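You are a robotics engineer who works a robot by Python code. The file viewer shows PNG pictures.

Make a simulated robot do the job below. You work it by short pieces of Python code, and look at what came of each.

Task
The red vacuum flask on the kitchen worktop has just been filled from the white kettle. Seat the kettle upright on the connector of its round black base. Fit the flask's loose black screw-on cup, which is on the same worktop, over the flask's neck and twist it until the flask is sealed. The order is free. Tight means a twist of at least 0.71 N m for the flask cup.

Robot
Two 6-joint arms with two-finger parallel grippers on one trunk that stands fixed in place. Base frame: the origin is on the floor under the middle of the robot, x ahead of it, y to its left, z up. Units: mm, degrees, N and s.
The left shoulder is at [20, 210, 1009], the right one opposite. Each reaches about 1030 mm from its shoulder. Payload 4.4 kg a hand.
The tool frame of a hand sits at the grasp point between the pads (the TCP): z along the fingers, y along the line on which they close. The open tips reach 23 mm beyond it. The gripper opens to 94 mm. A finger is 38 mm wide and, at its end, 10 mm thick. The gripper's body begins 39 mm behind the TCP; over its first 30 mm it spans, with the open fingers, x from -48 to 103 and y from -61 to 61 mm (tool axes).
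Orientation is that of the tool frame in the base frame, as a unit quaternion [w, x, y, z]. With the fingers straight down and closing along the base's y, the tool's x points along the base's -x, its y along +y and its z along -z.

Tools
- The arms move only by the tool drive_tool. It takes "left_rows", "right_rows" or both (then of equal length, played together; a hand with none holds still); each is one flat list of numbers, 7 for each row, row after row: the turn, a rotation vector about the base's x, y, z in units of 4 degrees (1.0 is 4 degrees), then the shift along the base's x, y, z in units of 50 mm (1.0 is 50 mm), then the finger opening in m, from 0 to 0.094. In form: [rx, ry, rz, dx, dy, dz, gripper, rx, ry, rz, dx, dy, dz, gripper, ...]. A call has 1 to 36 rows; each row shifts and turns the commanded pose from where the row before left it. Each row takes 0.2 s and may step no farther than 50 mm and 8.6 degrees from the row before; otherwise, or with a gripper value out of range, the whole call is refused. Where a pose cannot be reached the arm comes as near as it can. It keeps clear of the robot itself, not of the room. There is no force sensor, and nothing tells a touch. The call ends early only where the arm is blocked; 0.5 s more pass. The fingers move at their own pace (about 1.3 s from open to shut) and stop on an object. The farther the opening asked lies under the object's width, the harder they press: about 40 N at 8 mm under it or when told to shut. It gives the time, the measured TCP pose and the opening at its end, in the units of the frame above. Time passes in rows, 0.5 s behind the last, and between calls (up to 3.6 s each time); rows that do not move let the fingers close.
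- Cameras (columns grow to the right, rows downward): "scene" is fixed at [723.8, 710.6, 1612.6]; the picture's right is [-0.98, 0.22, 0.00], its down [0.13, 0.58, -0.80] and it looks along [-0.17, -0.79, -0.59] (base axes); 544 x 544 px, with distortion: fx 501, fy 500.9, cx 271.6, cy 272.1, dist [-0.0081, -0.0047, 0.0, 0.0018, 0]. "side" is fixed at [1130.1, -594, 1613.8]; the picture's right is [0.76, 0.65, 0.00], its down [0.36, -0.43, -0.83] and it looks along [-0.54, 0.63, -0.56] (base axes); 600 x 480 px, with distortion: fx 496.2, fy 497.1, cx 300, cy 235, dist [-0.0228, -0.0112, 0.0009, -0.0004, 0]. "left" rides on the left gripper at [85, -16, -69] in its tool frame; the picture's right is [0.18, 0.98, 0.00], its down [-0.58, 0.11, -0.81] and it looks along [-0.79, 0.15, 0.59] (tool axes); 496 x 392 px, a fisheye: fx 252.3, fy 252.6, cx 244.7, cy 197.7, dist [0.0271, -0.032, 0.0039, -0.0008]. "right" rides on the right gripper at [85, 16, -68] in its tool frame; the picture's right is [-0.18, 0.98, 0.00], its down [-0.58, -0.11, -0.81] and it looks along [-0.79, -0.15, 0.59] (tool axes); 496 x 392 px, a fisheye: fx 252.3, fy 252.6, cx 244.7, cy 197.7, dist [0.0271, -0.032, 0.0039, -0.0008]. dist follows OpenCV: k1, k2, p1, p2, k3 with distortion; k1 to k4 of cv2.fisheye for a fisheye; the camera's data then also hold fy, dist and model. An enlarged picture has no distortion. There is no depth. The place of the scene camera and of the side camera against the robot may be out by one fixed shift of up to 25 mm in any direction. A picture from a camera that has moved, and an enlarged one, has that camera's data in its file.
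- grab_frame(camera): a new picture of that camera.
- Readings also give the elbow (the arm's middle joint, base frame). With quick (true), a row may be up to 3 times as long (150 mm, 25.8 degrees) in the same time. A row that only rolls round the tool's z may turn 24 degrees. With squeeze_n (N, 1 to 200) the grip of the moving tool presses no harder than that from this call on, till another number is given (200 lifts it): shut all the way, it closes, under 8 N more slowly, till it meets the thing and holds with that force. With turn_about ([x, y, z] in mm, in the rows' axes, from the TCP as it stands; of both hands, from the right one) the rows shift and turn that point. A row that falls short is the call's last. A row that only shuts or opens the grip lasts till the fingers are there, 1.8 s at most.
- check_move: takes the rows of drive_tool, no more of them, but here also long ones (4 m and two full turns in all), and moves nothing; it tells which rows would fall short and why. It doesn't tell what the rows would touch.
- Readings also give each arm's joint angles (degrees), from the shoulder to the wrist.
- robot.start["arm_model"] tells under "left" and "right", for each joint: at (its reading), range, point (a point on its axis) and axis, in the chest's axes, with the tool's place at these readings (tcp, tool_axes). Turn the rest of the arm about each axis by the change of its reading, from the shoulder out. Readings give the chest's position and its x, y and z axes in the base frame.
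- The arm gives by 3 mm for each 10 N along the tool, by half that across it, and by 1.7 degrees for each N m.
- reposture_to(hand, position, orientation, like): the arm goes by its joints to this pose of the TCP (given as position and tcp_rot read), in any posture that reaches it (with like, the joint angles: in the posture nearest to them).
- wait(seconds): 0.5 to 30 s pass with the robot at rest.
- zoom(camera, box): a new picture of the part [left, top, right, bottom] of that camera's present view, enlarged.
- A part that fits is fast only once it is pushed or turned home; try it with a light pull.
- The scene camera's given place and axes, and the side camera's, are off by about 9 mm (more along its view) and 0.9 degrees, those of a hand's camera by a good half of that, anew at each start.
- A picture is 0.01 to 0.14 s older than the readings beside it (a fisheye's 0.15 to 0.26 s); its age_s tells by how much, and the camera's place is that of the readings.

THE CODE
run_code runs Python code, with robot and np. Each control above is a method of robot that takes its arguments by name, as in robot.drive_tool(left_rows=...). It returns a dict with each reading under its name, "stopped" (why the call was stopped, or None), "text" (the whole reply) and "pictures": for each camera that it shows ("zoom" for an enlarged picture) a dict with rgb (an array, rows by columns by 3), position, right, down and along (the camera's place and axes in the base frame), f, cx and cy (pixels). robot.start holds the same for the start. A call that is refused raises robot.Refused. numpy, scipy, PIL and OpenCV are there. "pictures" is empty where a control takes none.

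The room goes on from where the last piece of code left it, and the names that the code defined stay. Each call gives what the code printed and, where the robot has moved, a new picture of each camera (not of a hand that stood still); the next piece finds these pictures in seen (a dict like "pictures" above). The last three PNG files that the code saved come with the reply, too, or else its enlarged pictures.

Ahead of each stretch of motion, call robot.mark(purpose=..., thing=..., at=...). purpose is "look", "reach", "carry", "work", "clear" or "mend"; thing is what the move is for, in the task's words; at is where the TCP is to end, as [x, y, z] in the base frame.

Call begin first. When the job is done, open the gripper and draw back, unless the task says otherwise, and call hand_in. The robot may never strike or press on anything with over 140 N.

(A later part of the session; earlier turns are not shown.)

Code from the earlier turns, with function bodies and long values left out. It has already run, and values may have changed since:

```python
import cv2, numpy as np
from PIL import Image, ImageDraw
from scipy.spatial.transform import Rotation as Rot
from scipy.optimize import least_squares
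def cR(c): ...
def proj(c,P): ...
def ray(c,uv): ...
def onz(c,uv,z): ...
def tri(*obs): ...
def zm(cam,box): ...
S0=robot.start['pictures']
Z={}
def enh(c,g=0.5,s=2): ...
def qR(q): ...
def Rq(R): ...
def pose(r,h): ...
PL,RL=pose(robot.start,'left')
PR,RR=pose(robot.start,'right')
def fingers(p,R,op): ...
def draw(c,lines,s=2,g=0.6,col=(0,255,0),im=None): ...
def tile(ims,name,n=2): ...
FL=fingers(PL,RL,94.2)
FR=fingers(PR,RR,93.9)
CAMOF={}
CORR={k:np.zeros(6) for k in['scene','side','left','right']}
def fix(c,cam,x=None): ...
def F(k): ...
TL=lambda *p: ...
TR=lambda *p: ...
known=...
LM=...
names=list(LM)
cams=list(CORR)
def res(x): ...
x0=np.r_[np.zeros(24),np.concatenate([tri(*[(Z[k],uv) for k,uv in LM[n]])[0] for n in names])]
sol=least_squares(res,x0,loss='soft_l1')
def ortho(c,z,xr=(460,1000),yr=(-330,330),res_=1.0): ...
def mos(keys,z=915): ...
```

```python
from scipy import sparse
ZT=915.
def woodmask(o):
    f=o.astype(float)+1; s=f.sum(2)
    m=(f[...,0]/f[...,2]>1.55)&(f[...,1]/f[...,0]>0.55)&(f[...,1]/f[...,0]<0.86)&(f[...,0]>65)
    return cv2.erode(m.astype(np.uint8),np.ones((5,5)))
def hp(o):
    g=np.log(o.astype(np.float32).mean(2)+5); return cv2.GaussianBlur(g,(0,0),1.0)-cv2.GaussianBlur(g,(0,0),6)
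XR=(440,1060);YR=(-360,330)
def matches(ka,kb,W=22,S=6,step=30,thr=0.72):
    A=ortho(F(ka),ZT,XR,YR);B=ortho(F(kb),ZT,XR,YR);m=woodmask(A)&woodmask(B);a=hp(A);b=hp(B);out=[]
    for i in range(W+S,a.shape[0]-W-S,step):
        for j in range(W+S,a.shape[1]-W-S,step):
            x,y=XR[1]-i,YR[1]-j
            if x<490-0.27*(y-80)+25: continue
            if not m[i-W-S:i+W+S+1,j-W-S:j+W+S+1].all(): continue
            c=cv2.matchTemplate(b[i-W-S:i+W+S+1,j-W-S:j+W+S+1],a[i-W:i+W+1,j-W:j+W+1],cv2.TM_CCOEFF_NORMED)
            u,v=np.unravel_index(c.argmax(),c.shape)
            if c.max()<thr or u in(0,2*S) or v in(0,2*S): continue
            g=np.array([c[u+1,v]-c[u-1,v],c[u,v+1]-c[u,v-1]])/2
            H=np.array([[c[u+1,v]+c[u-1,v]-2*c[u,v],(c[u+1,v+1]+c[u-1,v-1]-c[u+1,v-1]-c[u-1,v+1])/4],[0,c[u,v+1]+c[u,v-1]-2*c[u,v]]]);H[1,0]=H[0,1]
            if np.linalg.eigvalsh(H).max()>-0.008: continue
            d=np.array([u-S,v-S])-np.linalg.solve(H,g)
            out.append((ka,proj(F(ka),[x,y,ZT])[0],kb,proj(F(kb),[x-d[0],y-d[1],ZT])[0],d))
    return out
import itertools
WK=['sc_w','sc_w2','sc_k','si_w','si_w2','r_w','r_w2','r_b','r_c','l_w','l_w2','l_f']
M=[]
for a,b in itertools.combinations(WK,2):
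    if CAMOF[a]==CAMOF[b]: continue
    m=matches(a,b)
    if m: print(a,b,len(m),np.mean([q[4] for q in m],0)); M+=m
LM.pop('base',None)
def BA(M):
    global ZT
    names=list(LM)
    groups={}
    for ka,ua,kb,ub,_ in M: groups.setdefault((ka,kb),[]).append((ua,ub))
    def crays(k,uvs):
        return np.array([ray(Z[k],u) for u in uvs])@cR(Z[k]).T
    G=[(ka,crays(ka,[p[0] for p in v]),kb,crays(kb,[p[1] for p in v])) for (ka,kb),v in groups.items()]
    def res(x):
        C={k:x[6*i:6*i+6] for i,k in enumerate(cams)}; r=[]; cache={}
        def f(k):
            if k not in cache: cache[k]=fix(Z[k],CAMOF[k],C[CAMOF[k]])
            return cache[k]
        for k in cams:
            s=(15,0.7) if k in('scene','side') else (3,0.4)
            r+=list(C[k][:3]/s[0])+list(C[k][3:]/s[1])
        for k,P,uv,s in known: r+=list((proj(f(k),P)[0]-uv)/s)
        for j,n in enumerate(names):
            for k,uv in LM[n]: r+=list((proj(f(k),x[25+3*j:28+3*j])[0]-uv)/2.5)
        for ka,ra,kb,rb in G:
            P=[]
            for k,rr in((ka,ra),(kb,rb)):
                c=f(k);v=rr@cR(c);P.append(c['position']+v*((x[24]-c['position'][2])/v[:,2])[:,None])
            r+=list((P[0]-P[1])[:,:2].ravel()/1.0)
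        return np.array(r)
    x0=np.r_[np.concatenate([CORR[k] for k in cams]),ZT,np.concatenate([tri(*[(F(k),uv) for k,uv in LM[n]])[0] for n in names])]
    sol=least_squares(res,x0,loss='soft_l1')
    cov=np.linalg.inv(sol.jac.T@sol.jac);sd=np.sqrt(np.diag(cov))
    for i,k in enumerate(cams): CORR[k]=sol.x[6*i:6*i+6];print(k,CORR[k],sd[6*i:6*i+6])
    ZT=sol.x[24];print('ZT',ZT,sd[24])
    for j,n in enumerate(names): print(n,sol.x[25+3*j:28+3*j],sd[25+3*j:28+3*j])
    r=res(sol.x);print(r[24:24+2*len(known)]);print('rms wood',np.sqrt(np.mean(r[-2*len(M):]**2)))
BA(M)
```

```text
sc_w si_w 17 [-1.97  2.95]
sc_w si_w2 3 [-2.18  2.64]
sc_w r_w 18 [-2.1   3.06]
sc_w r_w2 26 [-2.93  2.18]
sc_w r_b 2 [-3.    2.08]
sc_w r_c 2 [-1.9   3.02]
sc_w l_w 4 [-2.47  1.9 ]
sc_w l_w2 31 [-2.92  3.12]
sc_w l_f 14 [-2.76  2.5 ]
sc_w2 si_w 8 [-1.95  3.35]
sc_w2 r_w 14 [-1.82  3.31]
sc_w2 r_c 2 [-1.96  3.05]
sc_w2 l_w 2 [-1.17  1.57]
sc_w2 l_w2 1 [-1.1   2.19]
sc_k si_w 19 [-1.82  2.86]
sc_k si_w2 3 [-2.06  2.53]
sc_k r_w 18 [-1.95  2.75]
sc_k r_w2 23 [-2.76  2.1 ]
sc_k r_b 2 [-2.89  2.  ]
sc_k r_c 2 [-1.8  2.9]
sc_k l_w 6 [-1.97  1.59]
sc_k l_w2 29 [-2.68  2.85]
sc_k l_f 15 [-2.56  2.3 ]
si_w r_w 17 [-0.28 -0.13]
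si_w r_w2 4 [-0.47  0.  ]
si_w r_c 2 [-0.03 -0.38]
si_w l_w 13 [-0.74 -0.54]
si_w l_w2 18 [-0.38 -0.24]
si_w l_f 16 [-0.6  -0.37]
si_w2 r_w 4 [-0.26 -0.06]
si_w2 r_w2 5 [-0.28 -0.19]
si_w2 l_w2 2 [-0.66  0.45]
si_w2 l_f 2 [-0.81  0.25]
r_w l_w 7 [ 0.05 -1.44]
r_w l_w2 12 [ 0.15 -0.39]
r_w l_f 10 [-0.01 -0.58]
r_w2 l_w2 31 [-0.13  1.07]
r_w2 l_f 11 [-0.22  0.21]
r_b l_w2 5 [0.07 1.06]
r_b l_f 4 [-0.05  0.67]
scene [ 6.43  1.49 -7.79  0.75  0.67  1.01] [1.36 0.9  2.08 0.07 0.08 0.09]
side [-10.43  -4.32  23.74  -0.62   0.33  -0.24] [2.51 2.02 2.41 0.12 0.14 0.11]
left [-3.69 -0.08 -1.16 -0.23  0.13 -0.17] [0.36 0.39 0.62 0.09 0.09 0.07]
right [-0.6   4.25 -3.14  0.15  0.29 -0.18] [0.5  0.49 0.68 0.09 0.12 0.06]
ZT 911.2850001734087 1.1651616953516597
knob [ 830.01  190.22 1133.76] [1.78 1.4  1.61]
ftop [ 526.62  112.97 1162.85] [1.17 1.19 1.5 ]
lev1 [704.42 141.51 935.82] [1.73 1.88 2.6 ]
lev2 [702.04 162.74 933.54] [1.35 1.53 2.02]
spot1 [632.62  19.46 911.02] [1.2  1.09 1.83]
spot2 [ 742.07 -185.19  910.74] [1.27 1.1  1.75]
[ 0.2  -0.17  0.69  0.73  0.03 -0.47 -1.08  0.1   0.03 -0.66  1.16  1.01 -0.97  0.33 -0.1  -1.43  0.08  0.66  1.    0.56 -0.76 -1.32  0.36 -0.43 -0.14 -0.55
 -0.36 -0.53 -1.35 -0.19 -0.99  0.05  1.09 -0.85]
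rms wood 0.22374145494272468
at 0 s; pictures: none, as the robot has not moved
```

```python
def circ(x,y,z,r,a0=0,a1=360,n=73):
    a=np.radians(np.linspace(a0,a1,n));return np.c_[x+r*np.cos(a),y+r*np.sin(a),np.full(n,z)]
def fitc(obs,x0,fixz=None):
    def res(p):
        z=p[2] if fixz is None else fixz;r=[]
        for k,pts in obs:
            c=F(k)
            for uv in pts: r.append(np.linalg.norm(onz(c,uv,z)[:2]-p[:2])-p[3])
        return np.array(r+[1e-4*(p[2]-x0[2])])
    s=least_squares(res,np.array(x0,float));
    if fixz is not None: s.x[2]=fixz
    print(s.x,'rms',np.sqrt(np.mean(s.fun**2)).round(2));return s.x
print('flask top inner steel')
ft=fitc([('sc_f',[(300,79),(407,82),(350,49),(355,111)]),('si_f',[(257,45),(313,46),(285,33),(285,59)]),('l_f',[(240,275),(366,331),(274,237),(332,367)])],[526,113,1163,24])
print('base rim')
bs=fitc([('sc_b',[(46,280),(497,210),(320,109),(230,379),(150,150),(100,350),(450,140)]),('si_b',[(44,310),(558,330),(297,85),(130,145),(480,160)]),('r_b',[(67,325),(366,287),(238,191),(197,421),(120,398),(300,388)])],[847,-197,933,90])
print('base inner')
bi=fitc([('sc_b',[(78,282),(472,225),(310,135),(170,165)]),('si_b',[(78,310),(525,320),(295,118),(150,168)]),('r_b',[(86,318),(345,287),(200,402),(300,368),(120,380)])],[847,-197,925,80])
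print('kettle bottom')
kb=fitc([('sc_k',[(255,510),(200,497),(320,493),(370,452)]),('si_k',[(290,445),(230,434),(350,433),(385,408)]),('l_k',[(255,104),(200,112),(310,122),(345,160)])],[815,175,915,75])
print('cup bottom')
cb=fitc([('sc_f',[(140,300),(100,291),(180,290),(84,273),(199,265)]),('si_f',[(214,452),(180,441),(250,440)]),('r_c',[(220,182),(165,200),(120,265),(108,310),(255,196)]),('l_f',[(183,194),(215,205),(240,230)])],[600,-60,911,33],fixz=ZT)
print('flask bottom')
fb=fitc([('sc_f',[(328,506),(285,495),(372,496),(262,470),(394,472)]),('si_f',[(285,307),(255,299),(315,299)]),('l_f',[(405,116),(440,135),(468,195)])],[526,113,911,38],fixz=ZT+2)
Z['sc_c']=zm('scene',[206,255,297,346]);Z['si_c']=zm('side',[230,275,330,355]);Z['si_n']=zm('side',[260,150,360,230]);Z['sc_n']=zm('scene',[268,235,359,326])
for k in Z: CAMOF[k]={'sc':'scene','si':'side','l':'left','r':'right'}[k.split('_')[0]]
def prof(x,y,pr): return [circ(x,y,z,r) for z,r in pr]
fl=prof(ft[0],ft[1],[(1163,27),(1117,28),(1107,38),(922,38)])
cu=prof(cb[0],cb[1],[(ZT,cb[3]),(ZT+55,32)])
tile([draw(F(k),fl+cu,1) for k in['sc_c','si_c','sc_n','si_n']],'a.png')
```

```text
flask top inner steel
[ 527.91  114.23 1164.8    24.56] rms 0.84
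base rim
[ 849.31 -200.12  932.49   89.25] rms 1.27
base inner
[ 849.72 -200.02  927.25   78.32] rms 0.91
kettle bottom
[826.47 177.18 913.27  78.15] rms 1.13
cup bottom
[600.98 -64.81 911.29  36.84] rms 0.62
flask bottom
[527.55 114.14 913.29  36.68] rms 0.62
at 0 s; pictures: a.png
```

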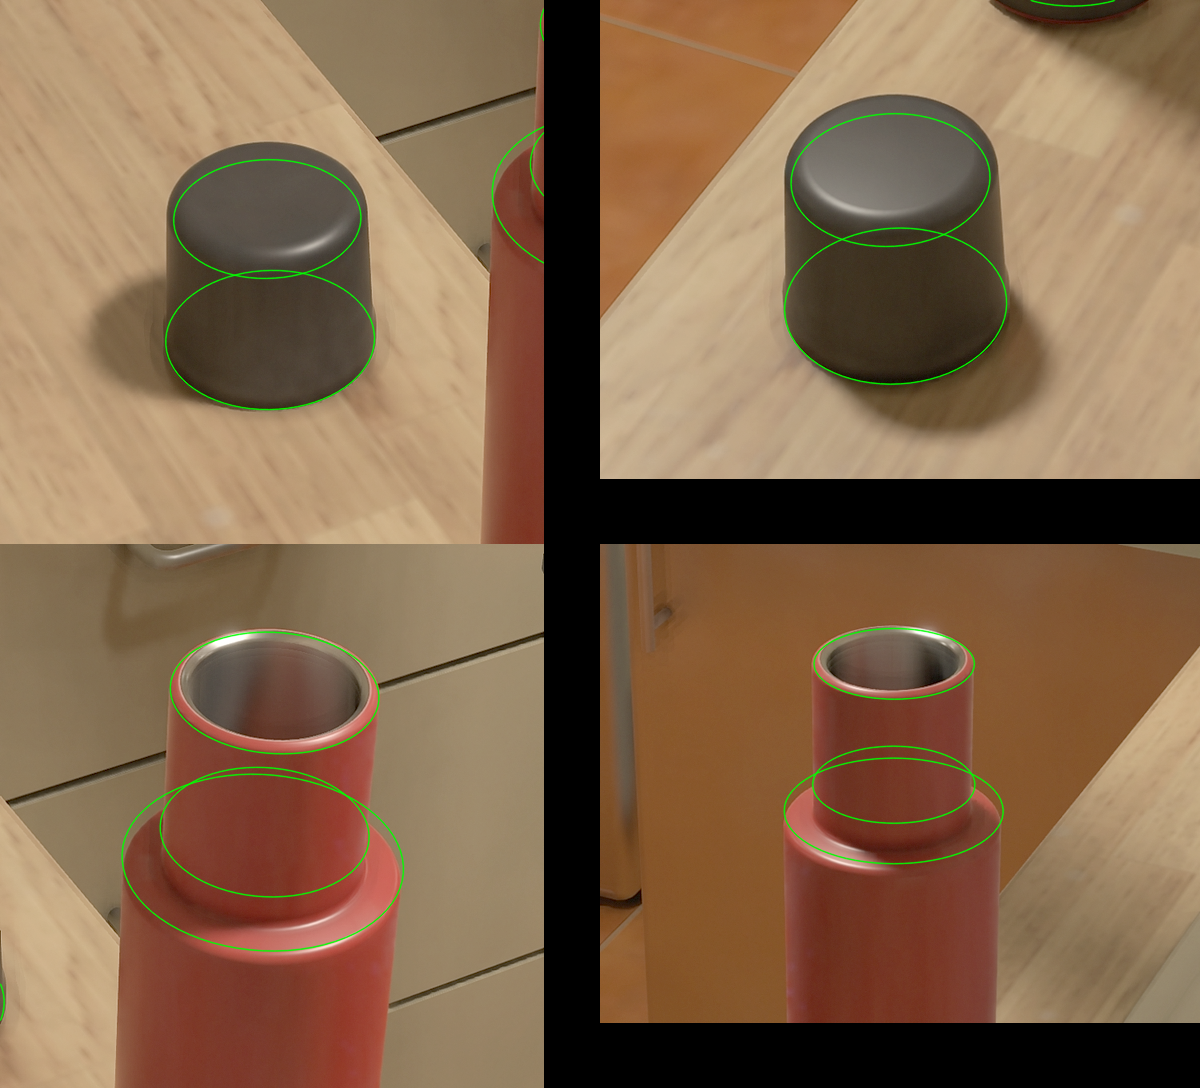

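```python
Z['r_h']=zm('right',[385,80,480,200]);Z['si_h']=zm('side',[380,225,480,330]);Z['l_gauge']=zm('left',[190,105,230,160])
for k in Z: CAMOF[k]={'sc':'scene','si':'side','l':'left','r':'right'}[k.split('_')[0]]
for k in ['scene','side','left','right']:
    Z[k+'0']=S0[k];CAMOF[k+'0']=k
print('wall',onz(F('side0'),(563,215),ZT),onz(F('side0'),(572,400),ZT),onz(F('side0'),(574,470),ZT))
print('front',onz(F('side0'),(368,155),ZT),onz(F('side0'),(121,466),ZT))
print('bottle',onz(F('side0'),(520,347),ZT),onz(F('scene0'),(42,452),ZT), tri((F('side0'),(549,250)),(F('scene0'),(2,351))))
for uv in [(302,139),(328,145),(600,195)]:
    print('cab side',uv,[onz(F('side0'),uv,z).round() for z in (1350,1400,1450,1500)])
for uv in [(424,354),(490,338),(424,370),(470,358)]: print('r',ray(F('right0'),uv))
for uv in [(20,362),(82,380)]: print('l',ray(F('left0'),uv))
tile([enh(Z['r_h'],0.6,1),enh(Z['si_h'],0.6,1),enh(Z['l_gauge'],0.6,1)],'a.png')
tile([enh(S0['right'],0.6,2),enh(S0['left'],0.6,2)],'b.png',1)
```

```text
wall [899.87 743.4  911.29] [1101.7   122.81  911.29] [1143.08   -7.45  911.29]
front [276.76 726.07 911.29] [ 623.24 -438.92  911.29]
bottle [988.28 186.89 911.29] [980.65 201.65 911.29] (array([ 979.69,  192.5 , 1128.51]), [2.9, 2.9])
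cab side (302, 139) [array([ 708., -117., 1350.]), array([ 787., -209., 1400.]), array([ 865., -301., 1450.]), array([ 944., -393., 1500.])]
cab side (328, 145) [array([ 746., -111., 1350.]), array([ 817., -204., 1400.]), array([ 889., -297., 1450.]), array([ 960., -390., 1500.])]
cab side (600, 195) [array([1049.,  -28., 1350.]), array([1061., -138., 1400.]), array([1072., -247., 1450.]), array([1084., -356., 1500.])]
r [0.89 0.45 0.08]
r [0.75 0.66 0.11]
r [0.89 0.44 0.14]
r [0.79 0.59 0.15]
l [ 0.79 -0.59  0.16]
l [ 0.91 -0.39  0.16]
at 0 s; pictures: a.png, b.png
```

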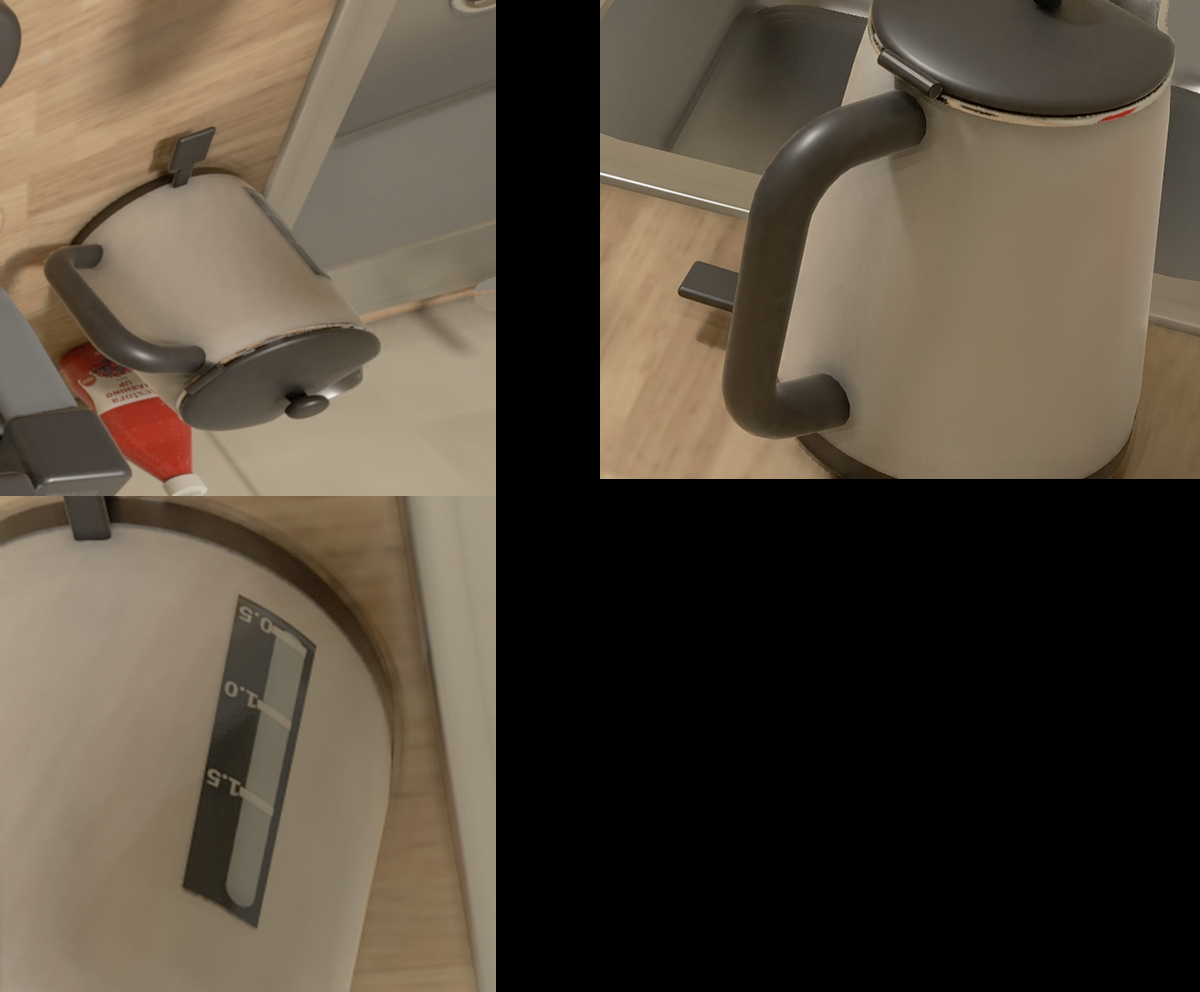

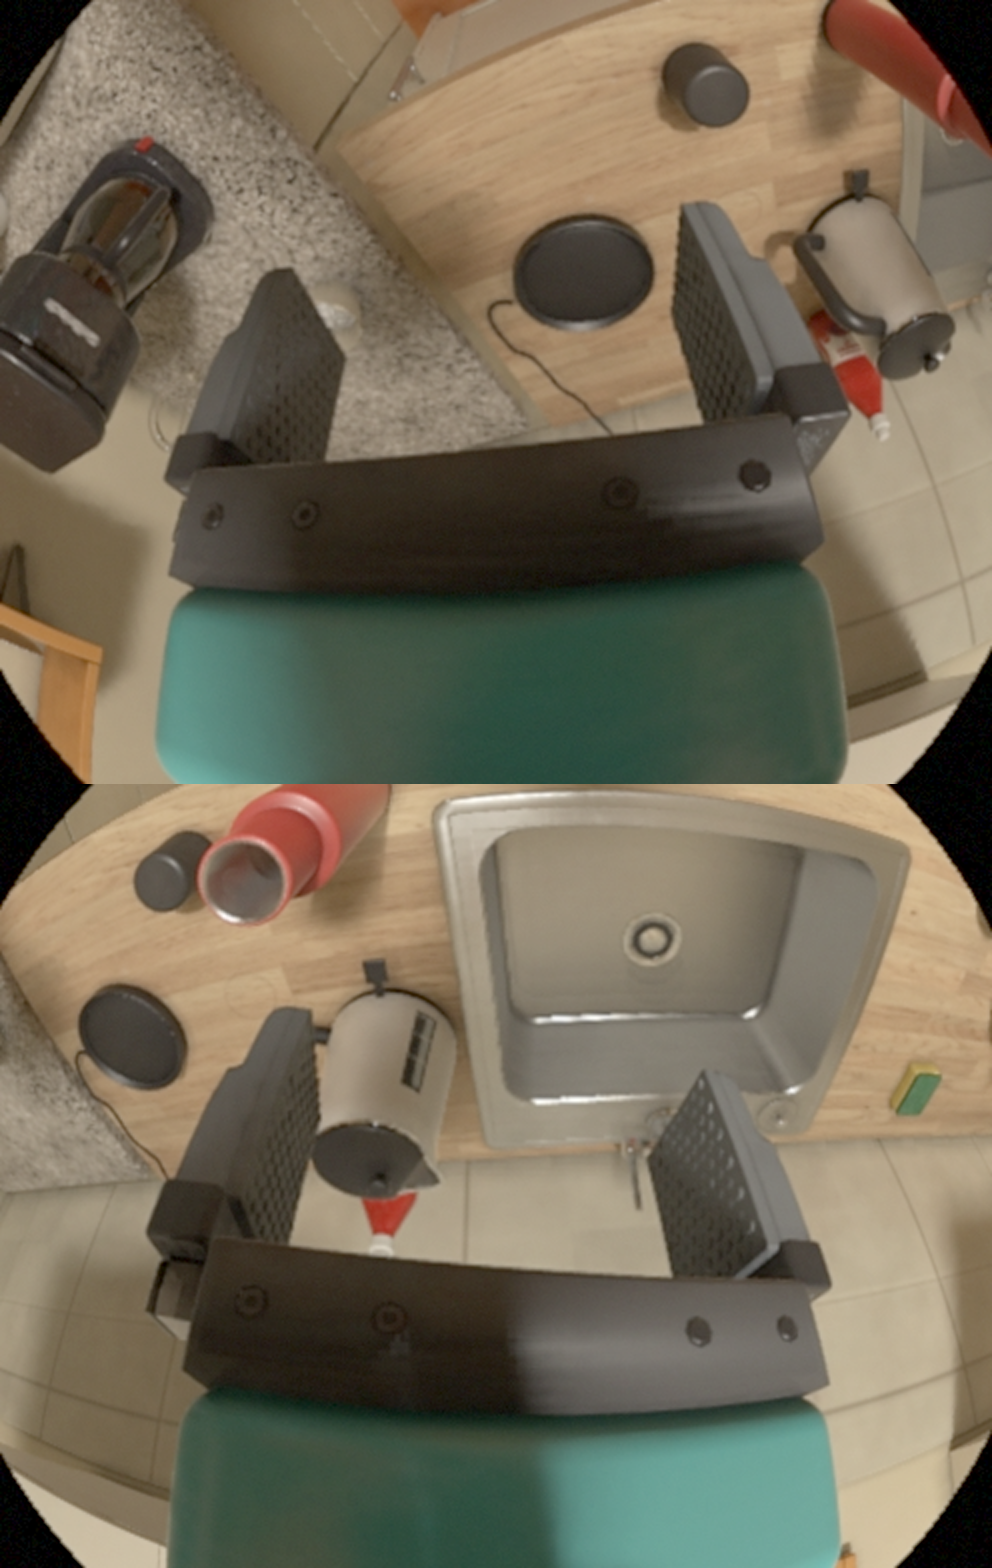

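```python
K0=np.array([826.5,177.2])
def onplane(c,uv,ang,C=K0):
    u=np.array([np.cos(np.radians(ang)),np.sin(np.radians(ang)),0]);n=np.array([-u[1],u[0],0])
    v=ray(c,uv);P0=np.r_[C,0];t=((P0-c['position'])@n)/(v@n);P=c['position']+t*v
    return np.array([(P-P0)@u,P[2]])
print(tri((F('si_h'),(312,115)),(F('r_h'),(198,357))),tri((F('si_h'),(237,398)),(F('r_h'),(96,256))))
for ang in (252,254,256,258,260):
    print(ang,[onplane(F('si_h'),uv,ang).round() for uv in[(312,115),(250,128),(205,160),(178,215),(153,380),(170,410),(237,398)]])
    print('   ',[onplane(F('r_h'),uv,ang).round() for uv in[(198,357),(165,358),(135,354),(105,330),(60,270),(72,257),(96,256)]])
kt=fitc([('si_k',[(219,125),(270,178),(340,187),(400,172),(417,150)]),('sc_k',[(131,240),(325,215),(300,268)]),('l_k',[(170,320),(215,316),(270,330),(303,358)])],[826,177,1110,60])
```

```text
(array([ 809.4 ,  127.43, 1085.75]), [0.2, 0.2]) (array([805.49, 109.35, 945.94]), [0.3, 0.3])
252 [array([  54., 1086.]), array([  88., 1093.]), array([ 110., 1086.]), array([ 120., 1063.]), array([121., 979.]), array([109., 956.]), array([ 70., 944.])]
    [array([  51., 1085.]), array([  84., 1090.]), array([ 110., 1089.]), array([ 123., 1062.]), array([125., 980.]), array([101., 955.]), array([ 72., 948.])]
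254 [array([  56., 1088.]), array([  91., 1096.]), array([ 114., 1090.]), array([ 125., 1068.]), array([126., 984.]), array([113., 962.]), array([ 73., 948.])]
    [array([  48., 1083.]), array([  80., 1087.]), array([ 105., 1084.]), array([ 117., 1056.]), array([119., 973.]), array([ 96., 949.]), array([ 68., 944.])]
256 [array([  59., 1091.]), array([  95., 1100.]), array([ 119., 1094.]), array([ 130., 1073.]), array([131., 990.]), array([118., 967.]), array([ 76., 951.])]
    [array([  45., 1081.]), array([  75., 1084.]), array([  99., 1080.]), array([ 111., 1051.]), array([113., 966.]), array([ 91., 943.]), array([ 65., 940.])]
258 [array([  62., 1093.]), array([ 100., 1103.]), array([ 124., 1099.]), array([ 135., 1079.]), array([137., 997.]), array([123., 973.]), array([ 80., 955.])]
    [array([  43., 1079.]), array([  72., 1081.]), array([  95., 1077.]), array([ 106., 1047.]), array([108., 960.]), array([ 87., 939.]), array([ 61., 936.])]
260 [array([  65., 1096.]), array([ 105., 1108.]), array([ 130., 1105.]), array([ 142., 1085.]), array([ 143., 1004.]), array([129., 980.]), array([ 84., 960.])]
    [array([  41., 1078.]), array([  69., 1078.]), array([  91., 1073.]), array([ 102., 1043.]), array([104., 955.]), array([ 83., 934.]), array([ 59., 933.])]
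[ 826.83  176.39 1102.71   59.22] rms 1.21
at 0 s; pictures: none, as the robot has not moved
```

```python
AM=robot.start['arm_model'];CH=np.array(robot.start['chest position'])
def fk(h,q):
    m=AM[h];R=np.eye(3);t=np.zeros(3);pts=[]
    for i in range(7):
        p=np.array(m['point'][i]);a=np.array(m['axis'][i]);pts.append(R@p+t+CH)
        if np.linalg.norm(a)<.5: continue
        Ri=Rot.from_rotvec(a/np.linalg.norm(a)*np.radians(q[i]-m['at'][i])).as_matrix()
        t=t+R@(p-Ri@p);R=R@Ri
    return R@np.array(m['tcp'])+t+CH,R@np.array(m['tool_axes']).T,np.array(pts)
def ik(h,p,R,q0):
    idx=[0,1,3,4,5,6];q=np.array(q0,float)
    def res(x):
        q[idx]=x;a,b,_=fk(h,q);return np.r_[a-p,300*Rot.from_matrix(b@R.T).as_rotvec()]
    s=least_squares(res,np.array(q0,float)[idx]);q[idx]=s.x;return q.copy(),np.linalg.norm(s.fun)
def Rz(a): return Rot.from_euler('z',a,degrees=True).as_matrix()
def Ry(a): return Rot.from_euler('y',a,degrees=True).as_matrix()
RD=np.diag([-1.,1,-1])
def ori(az,pitch): return Rz(az)@Ry(-(90-pitch))@RD   # pitch 90 = fingers down
CMD={'left':[PL.copy(),RL.copy(),94.],'right':[PR.copy(),RR.copy(),94.]}
QJ={h:np.array(robot.start[h+'_joint angles']) for h in CMD}
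def rows_of(h,path):
    p,R,g=CMD[h];out=[]
    for p2,R2,g2 in path:
        out+=list(np.degrees(Rot.from_matrix(R2@R.T).as_rotvec())/4)+list((np.array(p2)-p)/50)+[float(np.clip(g2,0,94))/1000]
        p,R=np.array(p2),R2
    return [float(v) for v in out]
def ease(n,a=0.25):
    t=np.linspace(0,1,1001);v=np.minimum(1,np.minimum(t,1-t)/a+0.08);s=np.cumsum(v);s=(s-s[0])/(s[-1]-s[0])
    return np.interp(np.arange(1,n+1)/n,t,s)
def bez(P,s):
    P=[np.array(p,float) for p in P]
    while len(P)>1: P=[a*(1-s)+b*s for a,b in zip(P[:-1],P[1:])]
    return P[0]
def curve(P,n,a=0.25):
    ss=np.linspace(0,1,400);C=np.array([bez(P,s) for s in ss]);L=np.r_[0,np.cumsum(np.linalg.norm(np.diff(C,axis=0),axis=1))]
    return [bez(P,np.interp(e*L[-1],L,ss)) for e in ease(n,a)]
def slerp(R0,R1,s): return Rot.from_rotvec(s*Rot.from_matrix(R1@R0.T).as_rotvec()).as_matrix()@R0
def line(h,p1,R1,g,n,via=(),a=0.25):
    p0,R0,_=CMD[h];return [(p,slerp(R0,R1,s),g) for p,s in zip(curve([p0,*via,p1],n,a),ease(n,a))]
def trace(h,path,every=3):
    q=QJ[h].copy();r=np.array(rows_of(h,path)).reshape(-1,7)
    print(h,'max step',np.linalg.norm(r[:,3:6],axis=1).max()*50,np.linalg.norm(r[:,:3],axis=1).max()*4)
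    for i,(p,R,g) in enumerate(path):
        q,e=ik(h,np.array(p),R,q)
        if i%every==0 or i==len(path)-1: pts=fk(h,q)[2];print(i,np.round(p),q.round(),round(e,1),'elb',pts[3].round(),'wr',pts[5].round())
LAST=robot.start
def report(r):
    global LAST;LAST=r
    print('t',r['time'],'stopped',r['stopped'])
    for h in CMD:
        if h+'_position' not in r: continue
        p,R=pose(r,h);QJ[h]=np.array(r[h+'_joint angles'])
        print(h,p,'dp',p-CMD[h][0],'drot',np.degrees(Rot.from_matrix(R@CMD[h][1].T).as_rotvec()),'open',r[h+'_opening'],QJ[h])
def go(left=None,right=None,**kw):
    a={}
    if left: a['left_rows']=rows_of('left',left)
    if right: a['right_rows']=rows_of('right',right)
    r=robot.drive_tool(**a,**kw)
    for h,pa in(('left',left),('right',right)):
        if pa: CMD[h]=[np.array(pa[-1][0],float),pa[-1][1],pa[-1][2]]
    report(r);return r
def chk(left=None,right=None):
    a={}
    if left: a['left_rows']=rows_of('left',left)
    if right: a['right_rows']=rows_of('right',right)
    print(robot.check_move(**a)['text'])
FLK=np.array([527.7,114.2]);CUP=np.array([601.,-64.8])
for az,pi in[(-20,0),(-30,0),(-45,0),(-45,10),(-60,0),(-60,10)]:
    R=ori(az,pi);p=np.r_[FLK,1045]-6*R[:,2]
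    for back in(90,0):
        q=QJ['left'].copy()
        for s in np.linspace(0,1,8): q,e=ik('left',PL+(p-back*R[:,2]-PL)*s,slerp(RL,R,s),q)
        print(az,pi,back,q.round(),round(e,1),fk('left',q)[2][[3,5]].round().tolist())
for p in([*CUP,955],[*FLK,1230],[*FLK,1155]):
    q,e=ik('right',np.array(p),RD,QJ['right']);print(p,q.round(),e,fk('right',q)[2][[3,5]].round().tolist())
```

```text
-20 0 90 [  11.   26.    0.  155. -210.   84.  161.] 0.0 [[257.0, 391.0, 1373.0], [271.0, 208.0, 1045.0]]
-20 0 0 [   4.   30.    0.  142. -203.   76.  164.] 0.0 [[286.0, 359.0, 1367.0], [356.0, 177.0, 1045.0]]
-30 0 90 [  16.   23.    0.  148. -226.   74.  169.] 0.0 [[232.0, 409.0, 1378.0], [291.0, 251.0, 1045.0]]
-30 0 0 [   7.   28.    0.  138. -217.   69.  171.] 0.0 [[277.0, 372.0, 1368.0], [369.0, 206.0, 1045.0]]
-45 0 90 [  19.   21.    0.  137.  111.   67. -174.] 0.0 [[219.0, 417.0, 1381.0], [335.0, 307.0, 1045.0]]
-45 0 0 [ -5.  26.   0. 147. -39. -70. -10.] 0.0 [[262.0, 326.0, 1395.0], [398.0, 244.0, 1045.0]]
-45 10 90 [  15.   14.    0.  135.  108.   52. -164.] 0.0 [[172.0, 399.0, 1412.0], [338.0, 304.0, 1092.0]]
-45 10 0 [ -7.  22.   0. 145. -37. -56.  -7.] 0.0 [[233.0, 327.0, 1411.0], [400.0, 242.0, 1077.0]]
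-60 0 90 [  18.   23.    0.  125.   92.   68. -157.] 0.0 [[231.0, 417.0, 1374.0], [391.0, 351.0, 1045.0]]
-60 0 0 [   8.   29.    0.  122.  102.   64. -160.] 0.0 [[277.0, 379.0, 1364.0], [436.0, 273.0, 1045.0]]
-60 10 90 [  14.   17.    0.  124.   86.   57. -147.] 0.0 [[194.0, 400.0, 1402.0], [393.0, 347.0, 1092.0]]
-60 10 0 [   6.   25.    0.  121.   96.   52. -152.] 0.0 [[254.0, 371.0, 1384.0], [438.0, 270.0, 1077.0]]
[np.float64(601.0), np.float64(-64.8), 955] [-23.  40.   0. 105. -26.  46.  43.] 1.1573721426166287e-13 [[328.0, -199.0, 1364.0], [601.0, -65.0, 1132.0]]
[np.float64(527.7), np.float64(114.2), 1230] [-47.  36.   0.  78. -14.  82.  51.] 1.320628074627897e-13 [[229.0, -122.0, 1421.0], [528.0, 114.0, 1407.0]]
[np.float64(527.7), np.float64(114.2), 1155] [-45.  37.   0.  87. -15.  71.  52.] 4.2775841835991107e-13 [[240.0, -122.0, 1415.0], [528.0, 114.0, 1332.0]]
at 0 s; pictures: none, as the robot has not moved
```

```python
FLIP=np.diag([-1.,-1,1])
RLg=ori(-65,0)@FLIP; pLg=np.r_[FLK,1000]-7*RLg[:,2]; pLpre=pLg-75*RLg[:,2]
print(RLg,pLg,pLpre)
n=24
Lp=line('left',pLpre,RLg,94,n,via=[[480,330,1220],pLpre-90*RLg[:,2]+[0,0,20]])
trace('left',Lp,2)
RRg=Rz(120)@RD
Rp=line('right',[*CUP,1025],RRg,94,n,via=[[590,-90,1250]])
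trace('right',Rp)
chk(Lp,Rp)
```

```text
[[ 0.   -0.91  0.42]
 [-0.   -0.42 -0.91]
 [ 1.    0.   -0.  ]] [ 524.74  120.54 1000.  ] [ 493.05  188.52 1000.  ]
left max step 20.588841776587152 7.152755419370031
0 [ 515.  246. 1336.] [-23.  12.   0.  82. -17.  94.  24.] 0.0 elb [ 146.  314. 1450.] wr [ 517.  249. 1513.]
2 [ 511.  255. 1322.] [-20.  12.   0.  83. -13.  94.  25.] 0.0 elb [ 145.  321. 1448.] wr [ 520.  270. 1498.]
4 [ 504.  268. 1295.] [-16.  11.   0.  85.  -6.  92.  28.] 0.0 elb [ 144.  332. 1445.] wr [ 523.  305. 1467.]
6 [ 496.  280. 1257.] [-9. 11.  0. 88.  4. 90. 31.] 0.0 elb [ 145.  346. 1441.] wr [ 523.  348. 1418.]
8 [ 488.  285. 1217.] [-3. 11.  0. 92. 14. 86. 34.] 0.0 elb [ 149.  358. 1436.] wr [ 518.  383. 1362.]
10 [ 482.  285. 1177.] [ 3. 12.  0. 97. 24. 82. 35.] 0.0 elb [ 156.  370. 1429.] wr [ 508.  409. 1301.]
12 [ 477.  280. 1136.] [  8.  14.   0. 102.  35.  79.  34.] 0.0 elb [ 169.  382. 1420.] wr [ 493.  425. 1236.]
14 [ 474.  269. 1096.] [ 12.  16.   0. 107.  46.  75.  33.] 0.0 elb [ 187.  394. 1408.] wr [ 475.  429. 1171.]
16 [ 474.  252. 1059.] [ 16.  20.   0. 112.  57.  72.  30.] 0.0 elb [ 211.  407. 1390.] wr [ 454.  421. 1108.]
18 [ 479.  229. 1026.] [ 18.  25.   0. 116.  70.  70.  26.] 0.0 elb [ 240.  418. 1368.] wr [ 435.  399. 1051.]
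20 [ 486.  206. 1007.] [ 19.  28.   0. 120.  81.  70.  22.] 0.0 elb [ 265.  422. 1349.] wr [ 424.  371. 1017.]
22 [ 492.  191. 1001.] [ 18.  30.   0. 121.  87.  70.  21.] 0.0 elb [ 278.  422. 1339.] wr [ 419.  353. 1002.]
23 [ 493.  189. 1000.] [ 18.  31.   0. 122.  88.  70.  20.] 0.0 elb [ 281.  421. 1338.] wr [ 418.  349. 1000.]
right max step 20.691173846659343 6.341958396752949
0 [ 510. -252. 1331.] [-23.  11.   0.  84. -18.  93.  22.] 0.0 elb [ 139. -318. 1451.] wr [ 510. -252. 1508.]
3 [ 523. -227. 1317.] [-24.  13.   0.  85. -18.  91.  14.] 0.0 elb [ 152. -307. 1449.] wr [ 523. -227. 1494.]
6 [ 544. -184. 1285.] [-26.  17.   0.  86. -18.  87.   0.] 0.0 elb [ 177. -287. 1445.] wr [ 544. -184. 1462.]
9 [ 563. -144. 1242.] [-27.  21.   0.  88. -18.  81. -16.] 0.0 elb [ 203. -267. 1438.] wr [ 563. -144. 1419.]
12 [ 579. -112. 1191.] [-27.  25.   0.  91. -18.  75. -32.] 0.0 elb [ 228. -248. 1429.] wr [ 579. -112. 1368.]
15 [ 590.  -88. 1135.] [-27.  29.   0.  94. -19.  68. -49.] 0.0 elb [ 252. -231. 1417.] wr [ 590.  -88. 1312.]
18 [ 597.  -73. 1075.] [-26.  33.   0.  98. -21.  60. -66.] 0.0 elb [ 277. -217. 1402.] wr [ 597.  -73. 1252.]
21 [ 600.  -66. 1035.] [-25.  35.   0. 100. -22.  55. -77.] 0.0 elb [ 294. -209. 1391.] wr [ 600.  -66. 1212.]
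23 [ 601.  -65. 1025.] [-25.  36.   0. 101. -22.  54. -80.] 0.0 elb [ 299. -207. 1387.] wr [ 601.  -65. 1202.]
every row is in reach
at 0 s; pictures: scene, side
```

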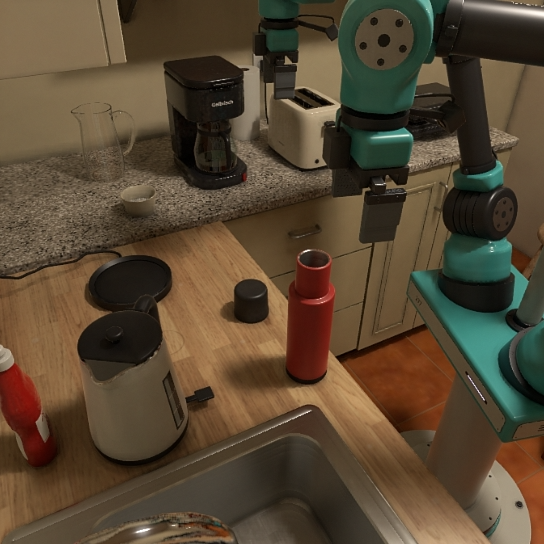

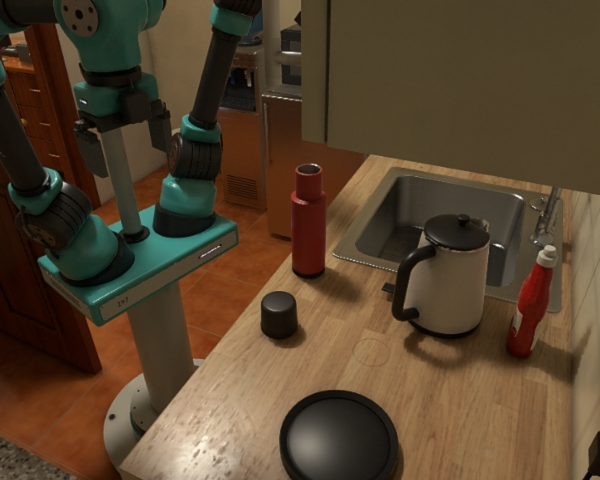

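```python
def hull(op):
    P=[]
    for x in np.linspace(-19,19,3):
        for s in(-1,1):
            for y in(op/2,op/2+14):
                for z in(-35,-5,23): P.append([x,s*y,z])
    for x in np.linspace(-48,103,7):
        for y in np.linspace(-61,61,5):
            for z in(-39,-69,-100): P.append([x,y,z])
    for a in np.radians(np.arange(0,360,30)):
        for z in(-120,-150,-180,-220): P.append([60*np.cos(a),60*np.sin(a),z])
    return np.array(P)
def dcyl(P,c,r,z0,z1):
    dr=np.linalg.norm(P[:,:2]-c,axis=1)-r;dz=np.maximum(P[:,2]-z1,z0-P[:,2])
    return np.where((dr<0)&(dz<0),np.maximum(dr,dz),np.hypot(np.maximum(dr,0),np.maximum(dz,0))).min()
def clear(path,obs):
    for nm,o in obs.items(): print(nm,[int(dcyl(p+hull(g)@R.T,*o)) for p,R,g in path])
OB={'flask':(FLK,37.5,ZT,1166),'cup':(CUP,37,ZT,976),'kettle':(K0,78,ZT,1136)}
clear(Lp,OB);clear(Rp,OB)
fb_=onz(F('side0'),(541,240),ZT);print('tap base',fb_)
for uv in[(100,533),(170,520),(230,535)]:
    print(onplane(F('scene0'),uv,197.5,fb_[:2]))
```

```text
flask [151, 148, 143, 136, 128, 119, 109, 102, 94, 88, 82, 78, 78, 78, 78, 77, 74, 69, 61, 54, 48, 42, 39, 37]
cup [403, 402, 399, 396, 391, 384, 376, 368, 359, 350, 341, 332, 322, 312, 302, 292, 282, 271, 259, 247, 237, 229, 222, 218]
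kettle [278, 275, 272, 267, 261, 254, 247, 240, 231, 225, 221, 220, 220, 219, 218, 216, 214, 211, 206, 202, 198, 194, 192, 190]
flask [302, 295, 285, 272, 255, 237, 219, 202, 187, 173, 161, 150, 136, 124, 116, 112, 112, 113, 106, 100, 97, 97, 96, 96]
cup [349, 344, 337, 329, 317, 304, 290, 275, 260, 244, 227, 210, 192, 173, 154, 135, 115, 96, 76, 60, 46, 37, 30, 27]
kettle [431, 425, 416, 405, 392, 377, 363, 350, 336, 322, 304, 281, 259, 238, 221, 206, 195, 187, 183, 181, 181, 181, 181, 181]
tap base [895.09 581.26 911.29]
[ 106.26 1292.97]
[ 149.81 1268.09]
[ 192.66 1202.57]
at 0 s; pictures: none, as the robot has not moved
```

```python
robot.mark(purpose='reach',thing="flask's screw-on cup (right hand), red vacuum flask (left hand)",at=[601,-65,955])
r=go(Lp,Rp)
```

```text
t 5.2 stopped None
left [ 491.6  188.2 1000.5] dp [-1.45 -0.32  0.5 ] drot [-0.02  0.11 -0.15] open 94.2 [ 18.4  30.7   0.  121.7  88.3  70.3  20.5]
right [ 601.2  -66.2 1023.9] dp [ 0.2 -1.4 -1.1] drot [-0.14  0.21 -0.26] open 93.9 [-25.2  36.1   0.  100.5 -22.5  54.7 -79.6]
at 5 s; pictures: scene, right, left, side
```

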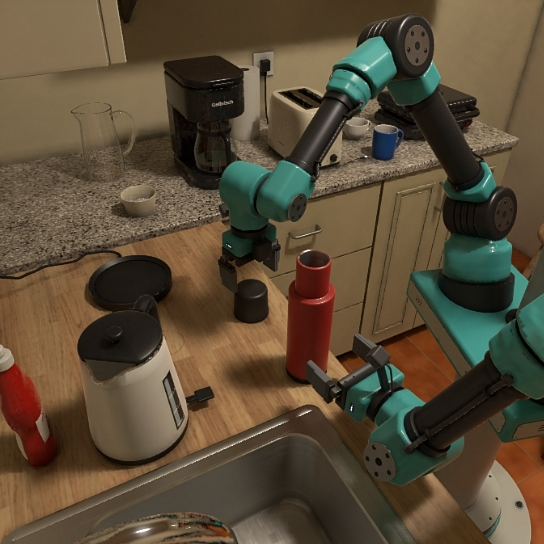

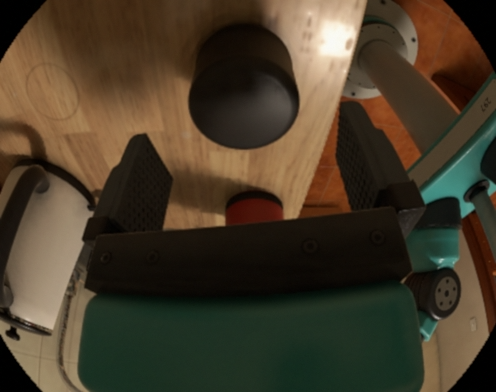

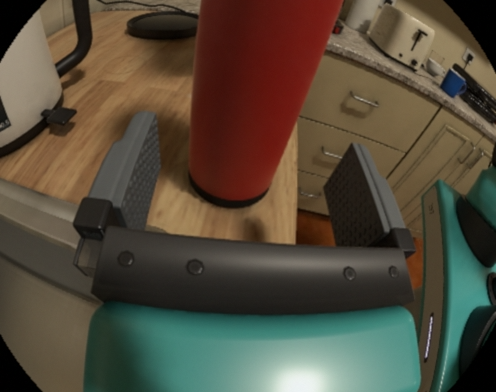

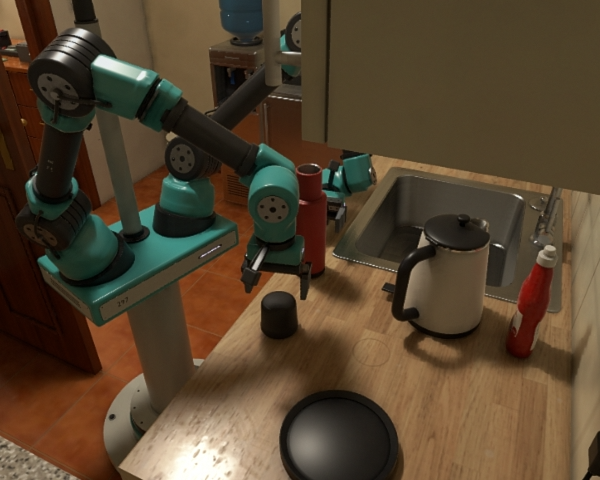

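```python
def add(k,cam,box=None):
    Z[k]=zm(cam,box) if box else robot.grab_frame(camera=cam)['pictures'][cam];CAMOF[k]=cam
add('r1_c','right',[160,10,330,170]);add('l1_f','left',[140,30,340,230]);add('sc1_r','scene',[200,235,300,335]);add('sc1_l','scene',[280,310,400,430]);add('si1_r','side',[225,245,340,345])
add('r1','right');add('l1','left')
R1=LAST
FG=fingers(*pose(LAST,'left'),94.2)+fingers(*pose(LAST,'right'),93.9)
cu=prof(*CUP,[(ZT,37),(ZT+20,35.5),(ZT+58,33.7),(ZT+64,28)]);fl=prof(*FLK,[(ZT+1,36.7),(ZT+12,37.3),(1000,37.3),(1100,37.3),(1107,28),(1163,27)])
tile([draw(F('r1_c'),cu,1),draw(F('l1_f'),fl,1),draw(F('sc1_r'),FG,1),draw(F('sc1_l'),FG,1),draw(F('si1_r'),FG,1)],'a.png',3)
```

```text
at 5 s; pictures: a.png
```

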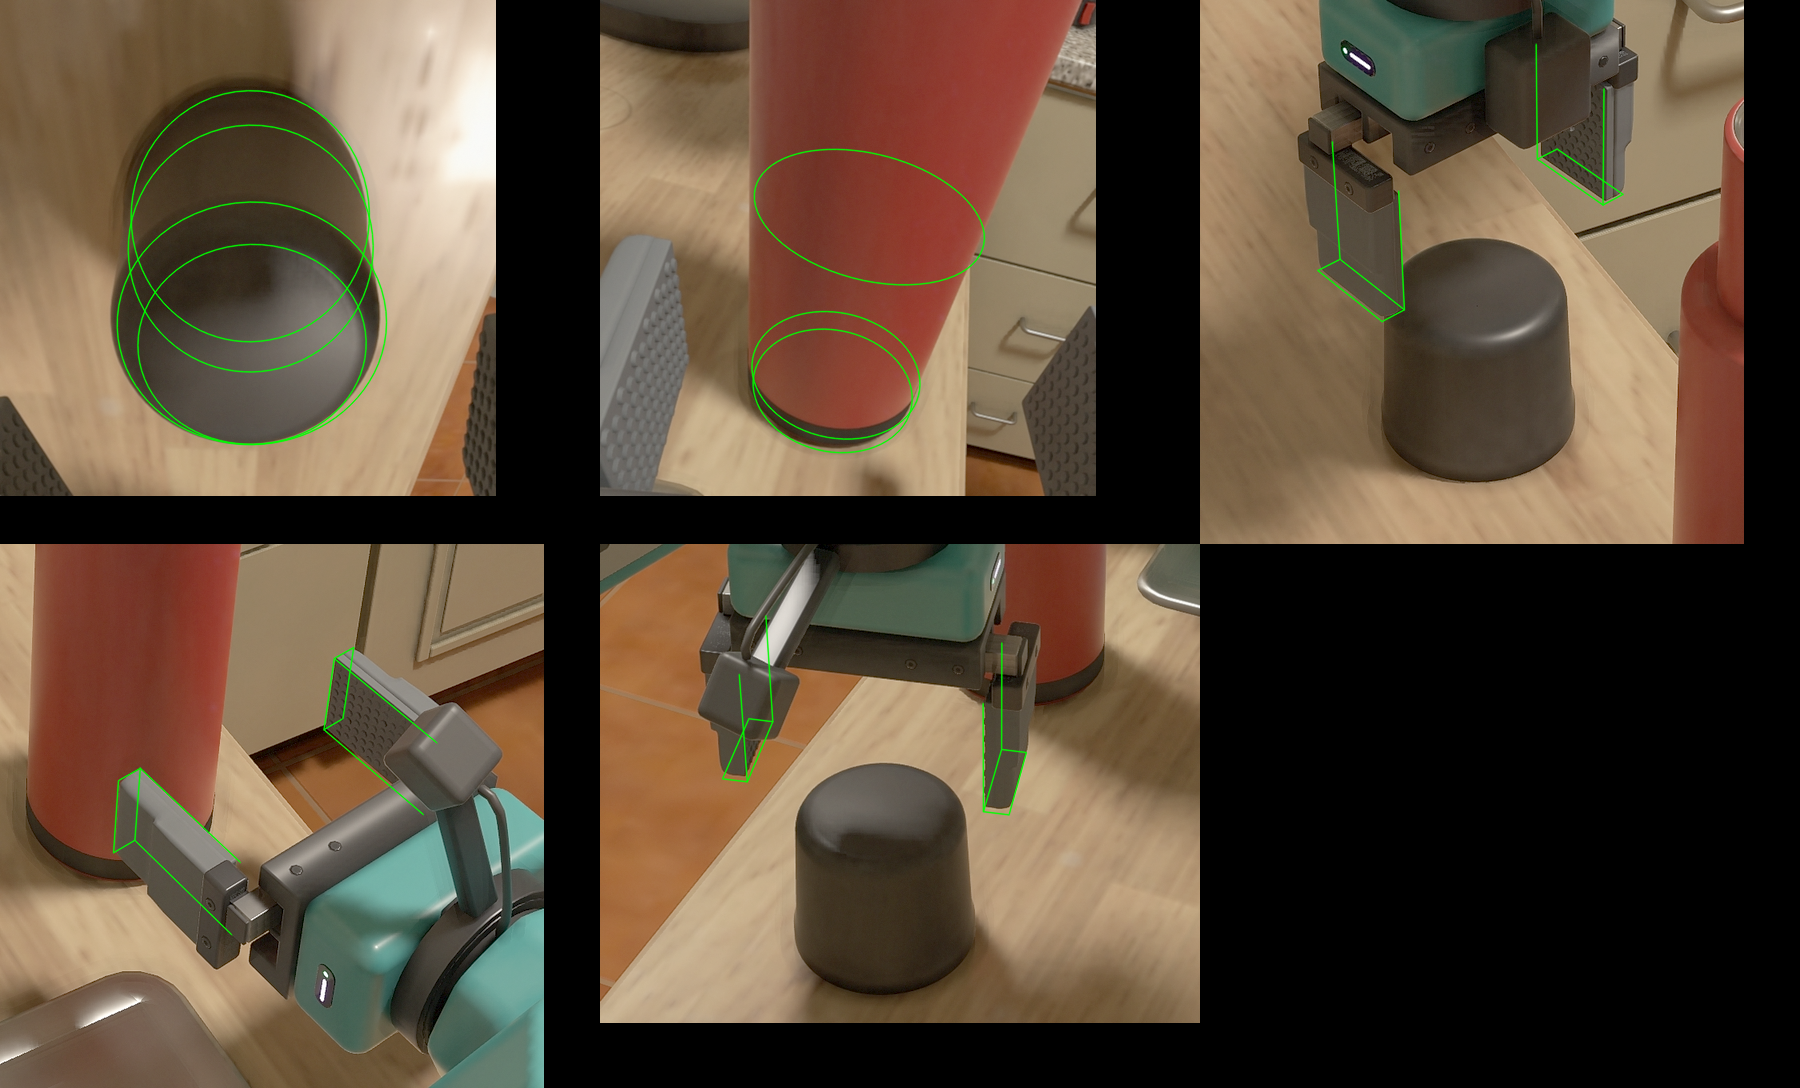

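```python
pl1,Rl1=pose(R1,'left');pr1,Rr1=pose(R1,'right')
add('r1_w','right',[40,30,190,170]);add('l1_w','left',[60,40,200,150])
known+=[('sc1_r',pr1+Rr1@[-19,47,23],(404,201),3),('sc1_r',pr1+Rr1@[-19,-47,23],(204,307),3),
('si1_r',pr1+Rr1@[19,-47,23],(384,263),3),('si1_r',pr1+Rr1@[19,47,23],(147,232),3),
('sc1_l',pl1+Rl1@[-19,47,23],(323,183),3),('sc1_l',pl1+Rl1@[19,47,23],(335,111),3),('sc1_l',pl1+Rl1@[19,-47,23],(141,223),3)]
M2=[]
for a in['r1_w','r1_c']:
    for b in['sc_w','si_w','r_w','l_w2']:
        m=matches(a,b,W=16,step=20,thr=0.7)
        if m: print(a,b,len(m),np.mean([q[4] for q in m],0));M2+=m
BA(M[::3]+M2)
cb=fitc([('sc_f',[(140,300),(100,291),(180,290),(84,273),(199,265)]),('si_f',[(214,452),(180,441),(250,440)]),('r_c',[(220,182),(165,200),(120,265),(108,310),(255,196)]),('l_f',[(183,194),(215,205),(240,230)])],[600,-60,911,33],fixz=ZT)
fb=fitc([('sc_f',[(328,506),(285,495),(372,496),(262,470),(394,472)]),('si_f',[(285,307),(255,299),(315,299)]),('l_f',[(405,116),(440,135),(468,195)]),('l1_f',[(240,447),(180,428),(295,430)])],[526,113,911,38],fixz=ZT+2)
ft=fitc([('sc_f',[(300,79),(407,82),(350,49),(355,111)]),('si_f',[(257,45),(313,46),(285,33),(285,59)]),('l_f',[(240,275),(366,331),(274,237),(332,367)])],[526,113,1163,24])
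cu=prof(*cb[:2],[(ZT,37),(ZT+20,35.5),(ZT+58,33.7),(ZT+64,28)]);fl=prof(*fb[:2],[(ZT+1,36.7),(ZT+12,37.3),(1000,37.3),(1100,37.3),(1107,28),(1163,27)])
tile([draw(F('r1_c'),cu,1),draw(F('l1_f'),fl,1),draw(F('sc1_r'),FG+cu,1),draw(F('sc1_l'),FG+fl,1),draw(F('si1_r'),FG+cu,1),draw(F('sc_n'),fl,1)],'a.png',3)
```

```text
r1_w sc_w 8 [-1.2  -1.42]
r1_w si_w 16 [-1.65 -1.79]
r1_w r_w 11 [-1.76 -1.84]
r1_w l_w2 11 [-1.4  -1.43]
scene [ 5.8   1.74 -9.43  0.76  0.63  1.02] [1.36 0.88 1.3  0.05 0.08 0.08]
side [-9.48 -6.29 22.37 -0.44  0.41 -0.23] [2.69 2.6  1.42 0.16 0.16 0.1 ]
left [-3.64  0.04 -1.02 -0.29  0.12 -0.19] [0.36 0.39 0.63 0.08 0.08 0.06]
right [-0.06  4.28 -3.85  0.13  0.44 -0.12] [0.54 0.45 0.62 0.09 0.09 0.06]
ZT 909.8024796938413 0.5417683154558768
knob [ 830.49  190.24 1132.98] [1.38 1.39 1.55]
ftop [ 526.63  112.78 1162.05] [1.03 1.17 1.41]
lev1 [704.71 141.37 934.34] [1.5  1.83 2.42]
lev2 [702.31 162.54 932.05] [1.03 1.5  1.73]
spot1 [632.65  19.18 909.53] [0.96 1.06 1.51]
spot2 [ 742.31 -185.84  909.39] [0.93 0.92 1.43]
[-0.06 -0.24  0.5   0.76 -0.02 -0.57 -1.12  0.1   0.36 -0.27  1.32  1.06 -1.89  0.92 -0.53 -1.25  0.14  0.37  0.92  0.29 -0.76 -1.69  0.41 -0.48 -0.09 -0.59
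 -0.36 -0.57 -0.89 -0.34 -0.59 -0.04  1.68 -0.79 -0.51  0.59  0.03  0.15 -0.08  0.45  0.28  0.82 -0.1   0.07 -0.66  0.36 -0.36 -0.57]
rms wood 0.2652762066574999
[600.94 -65.26 909.8   36.9 ] rms 0.61
[527.73 113.32 911.8   36.67] rms 0.97
[ 527.92  113.86 1163.88   24.59] rms 0.94
at 5 s; pictures: a.png
```

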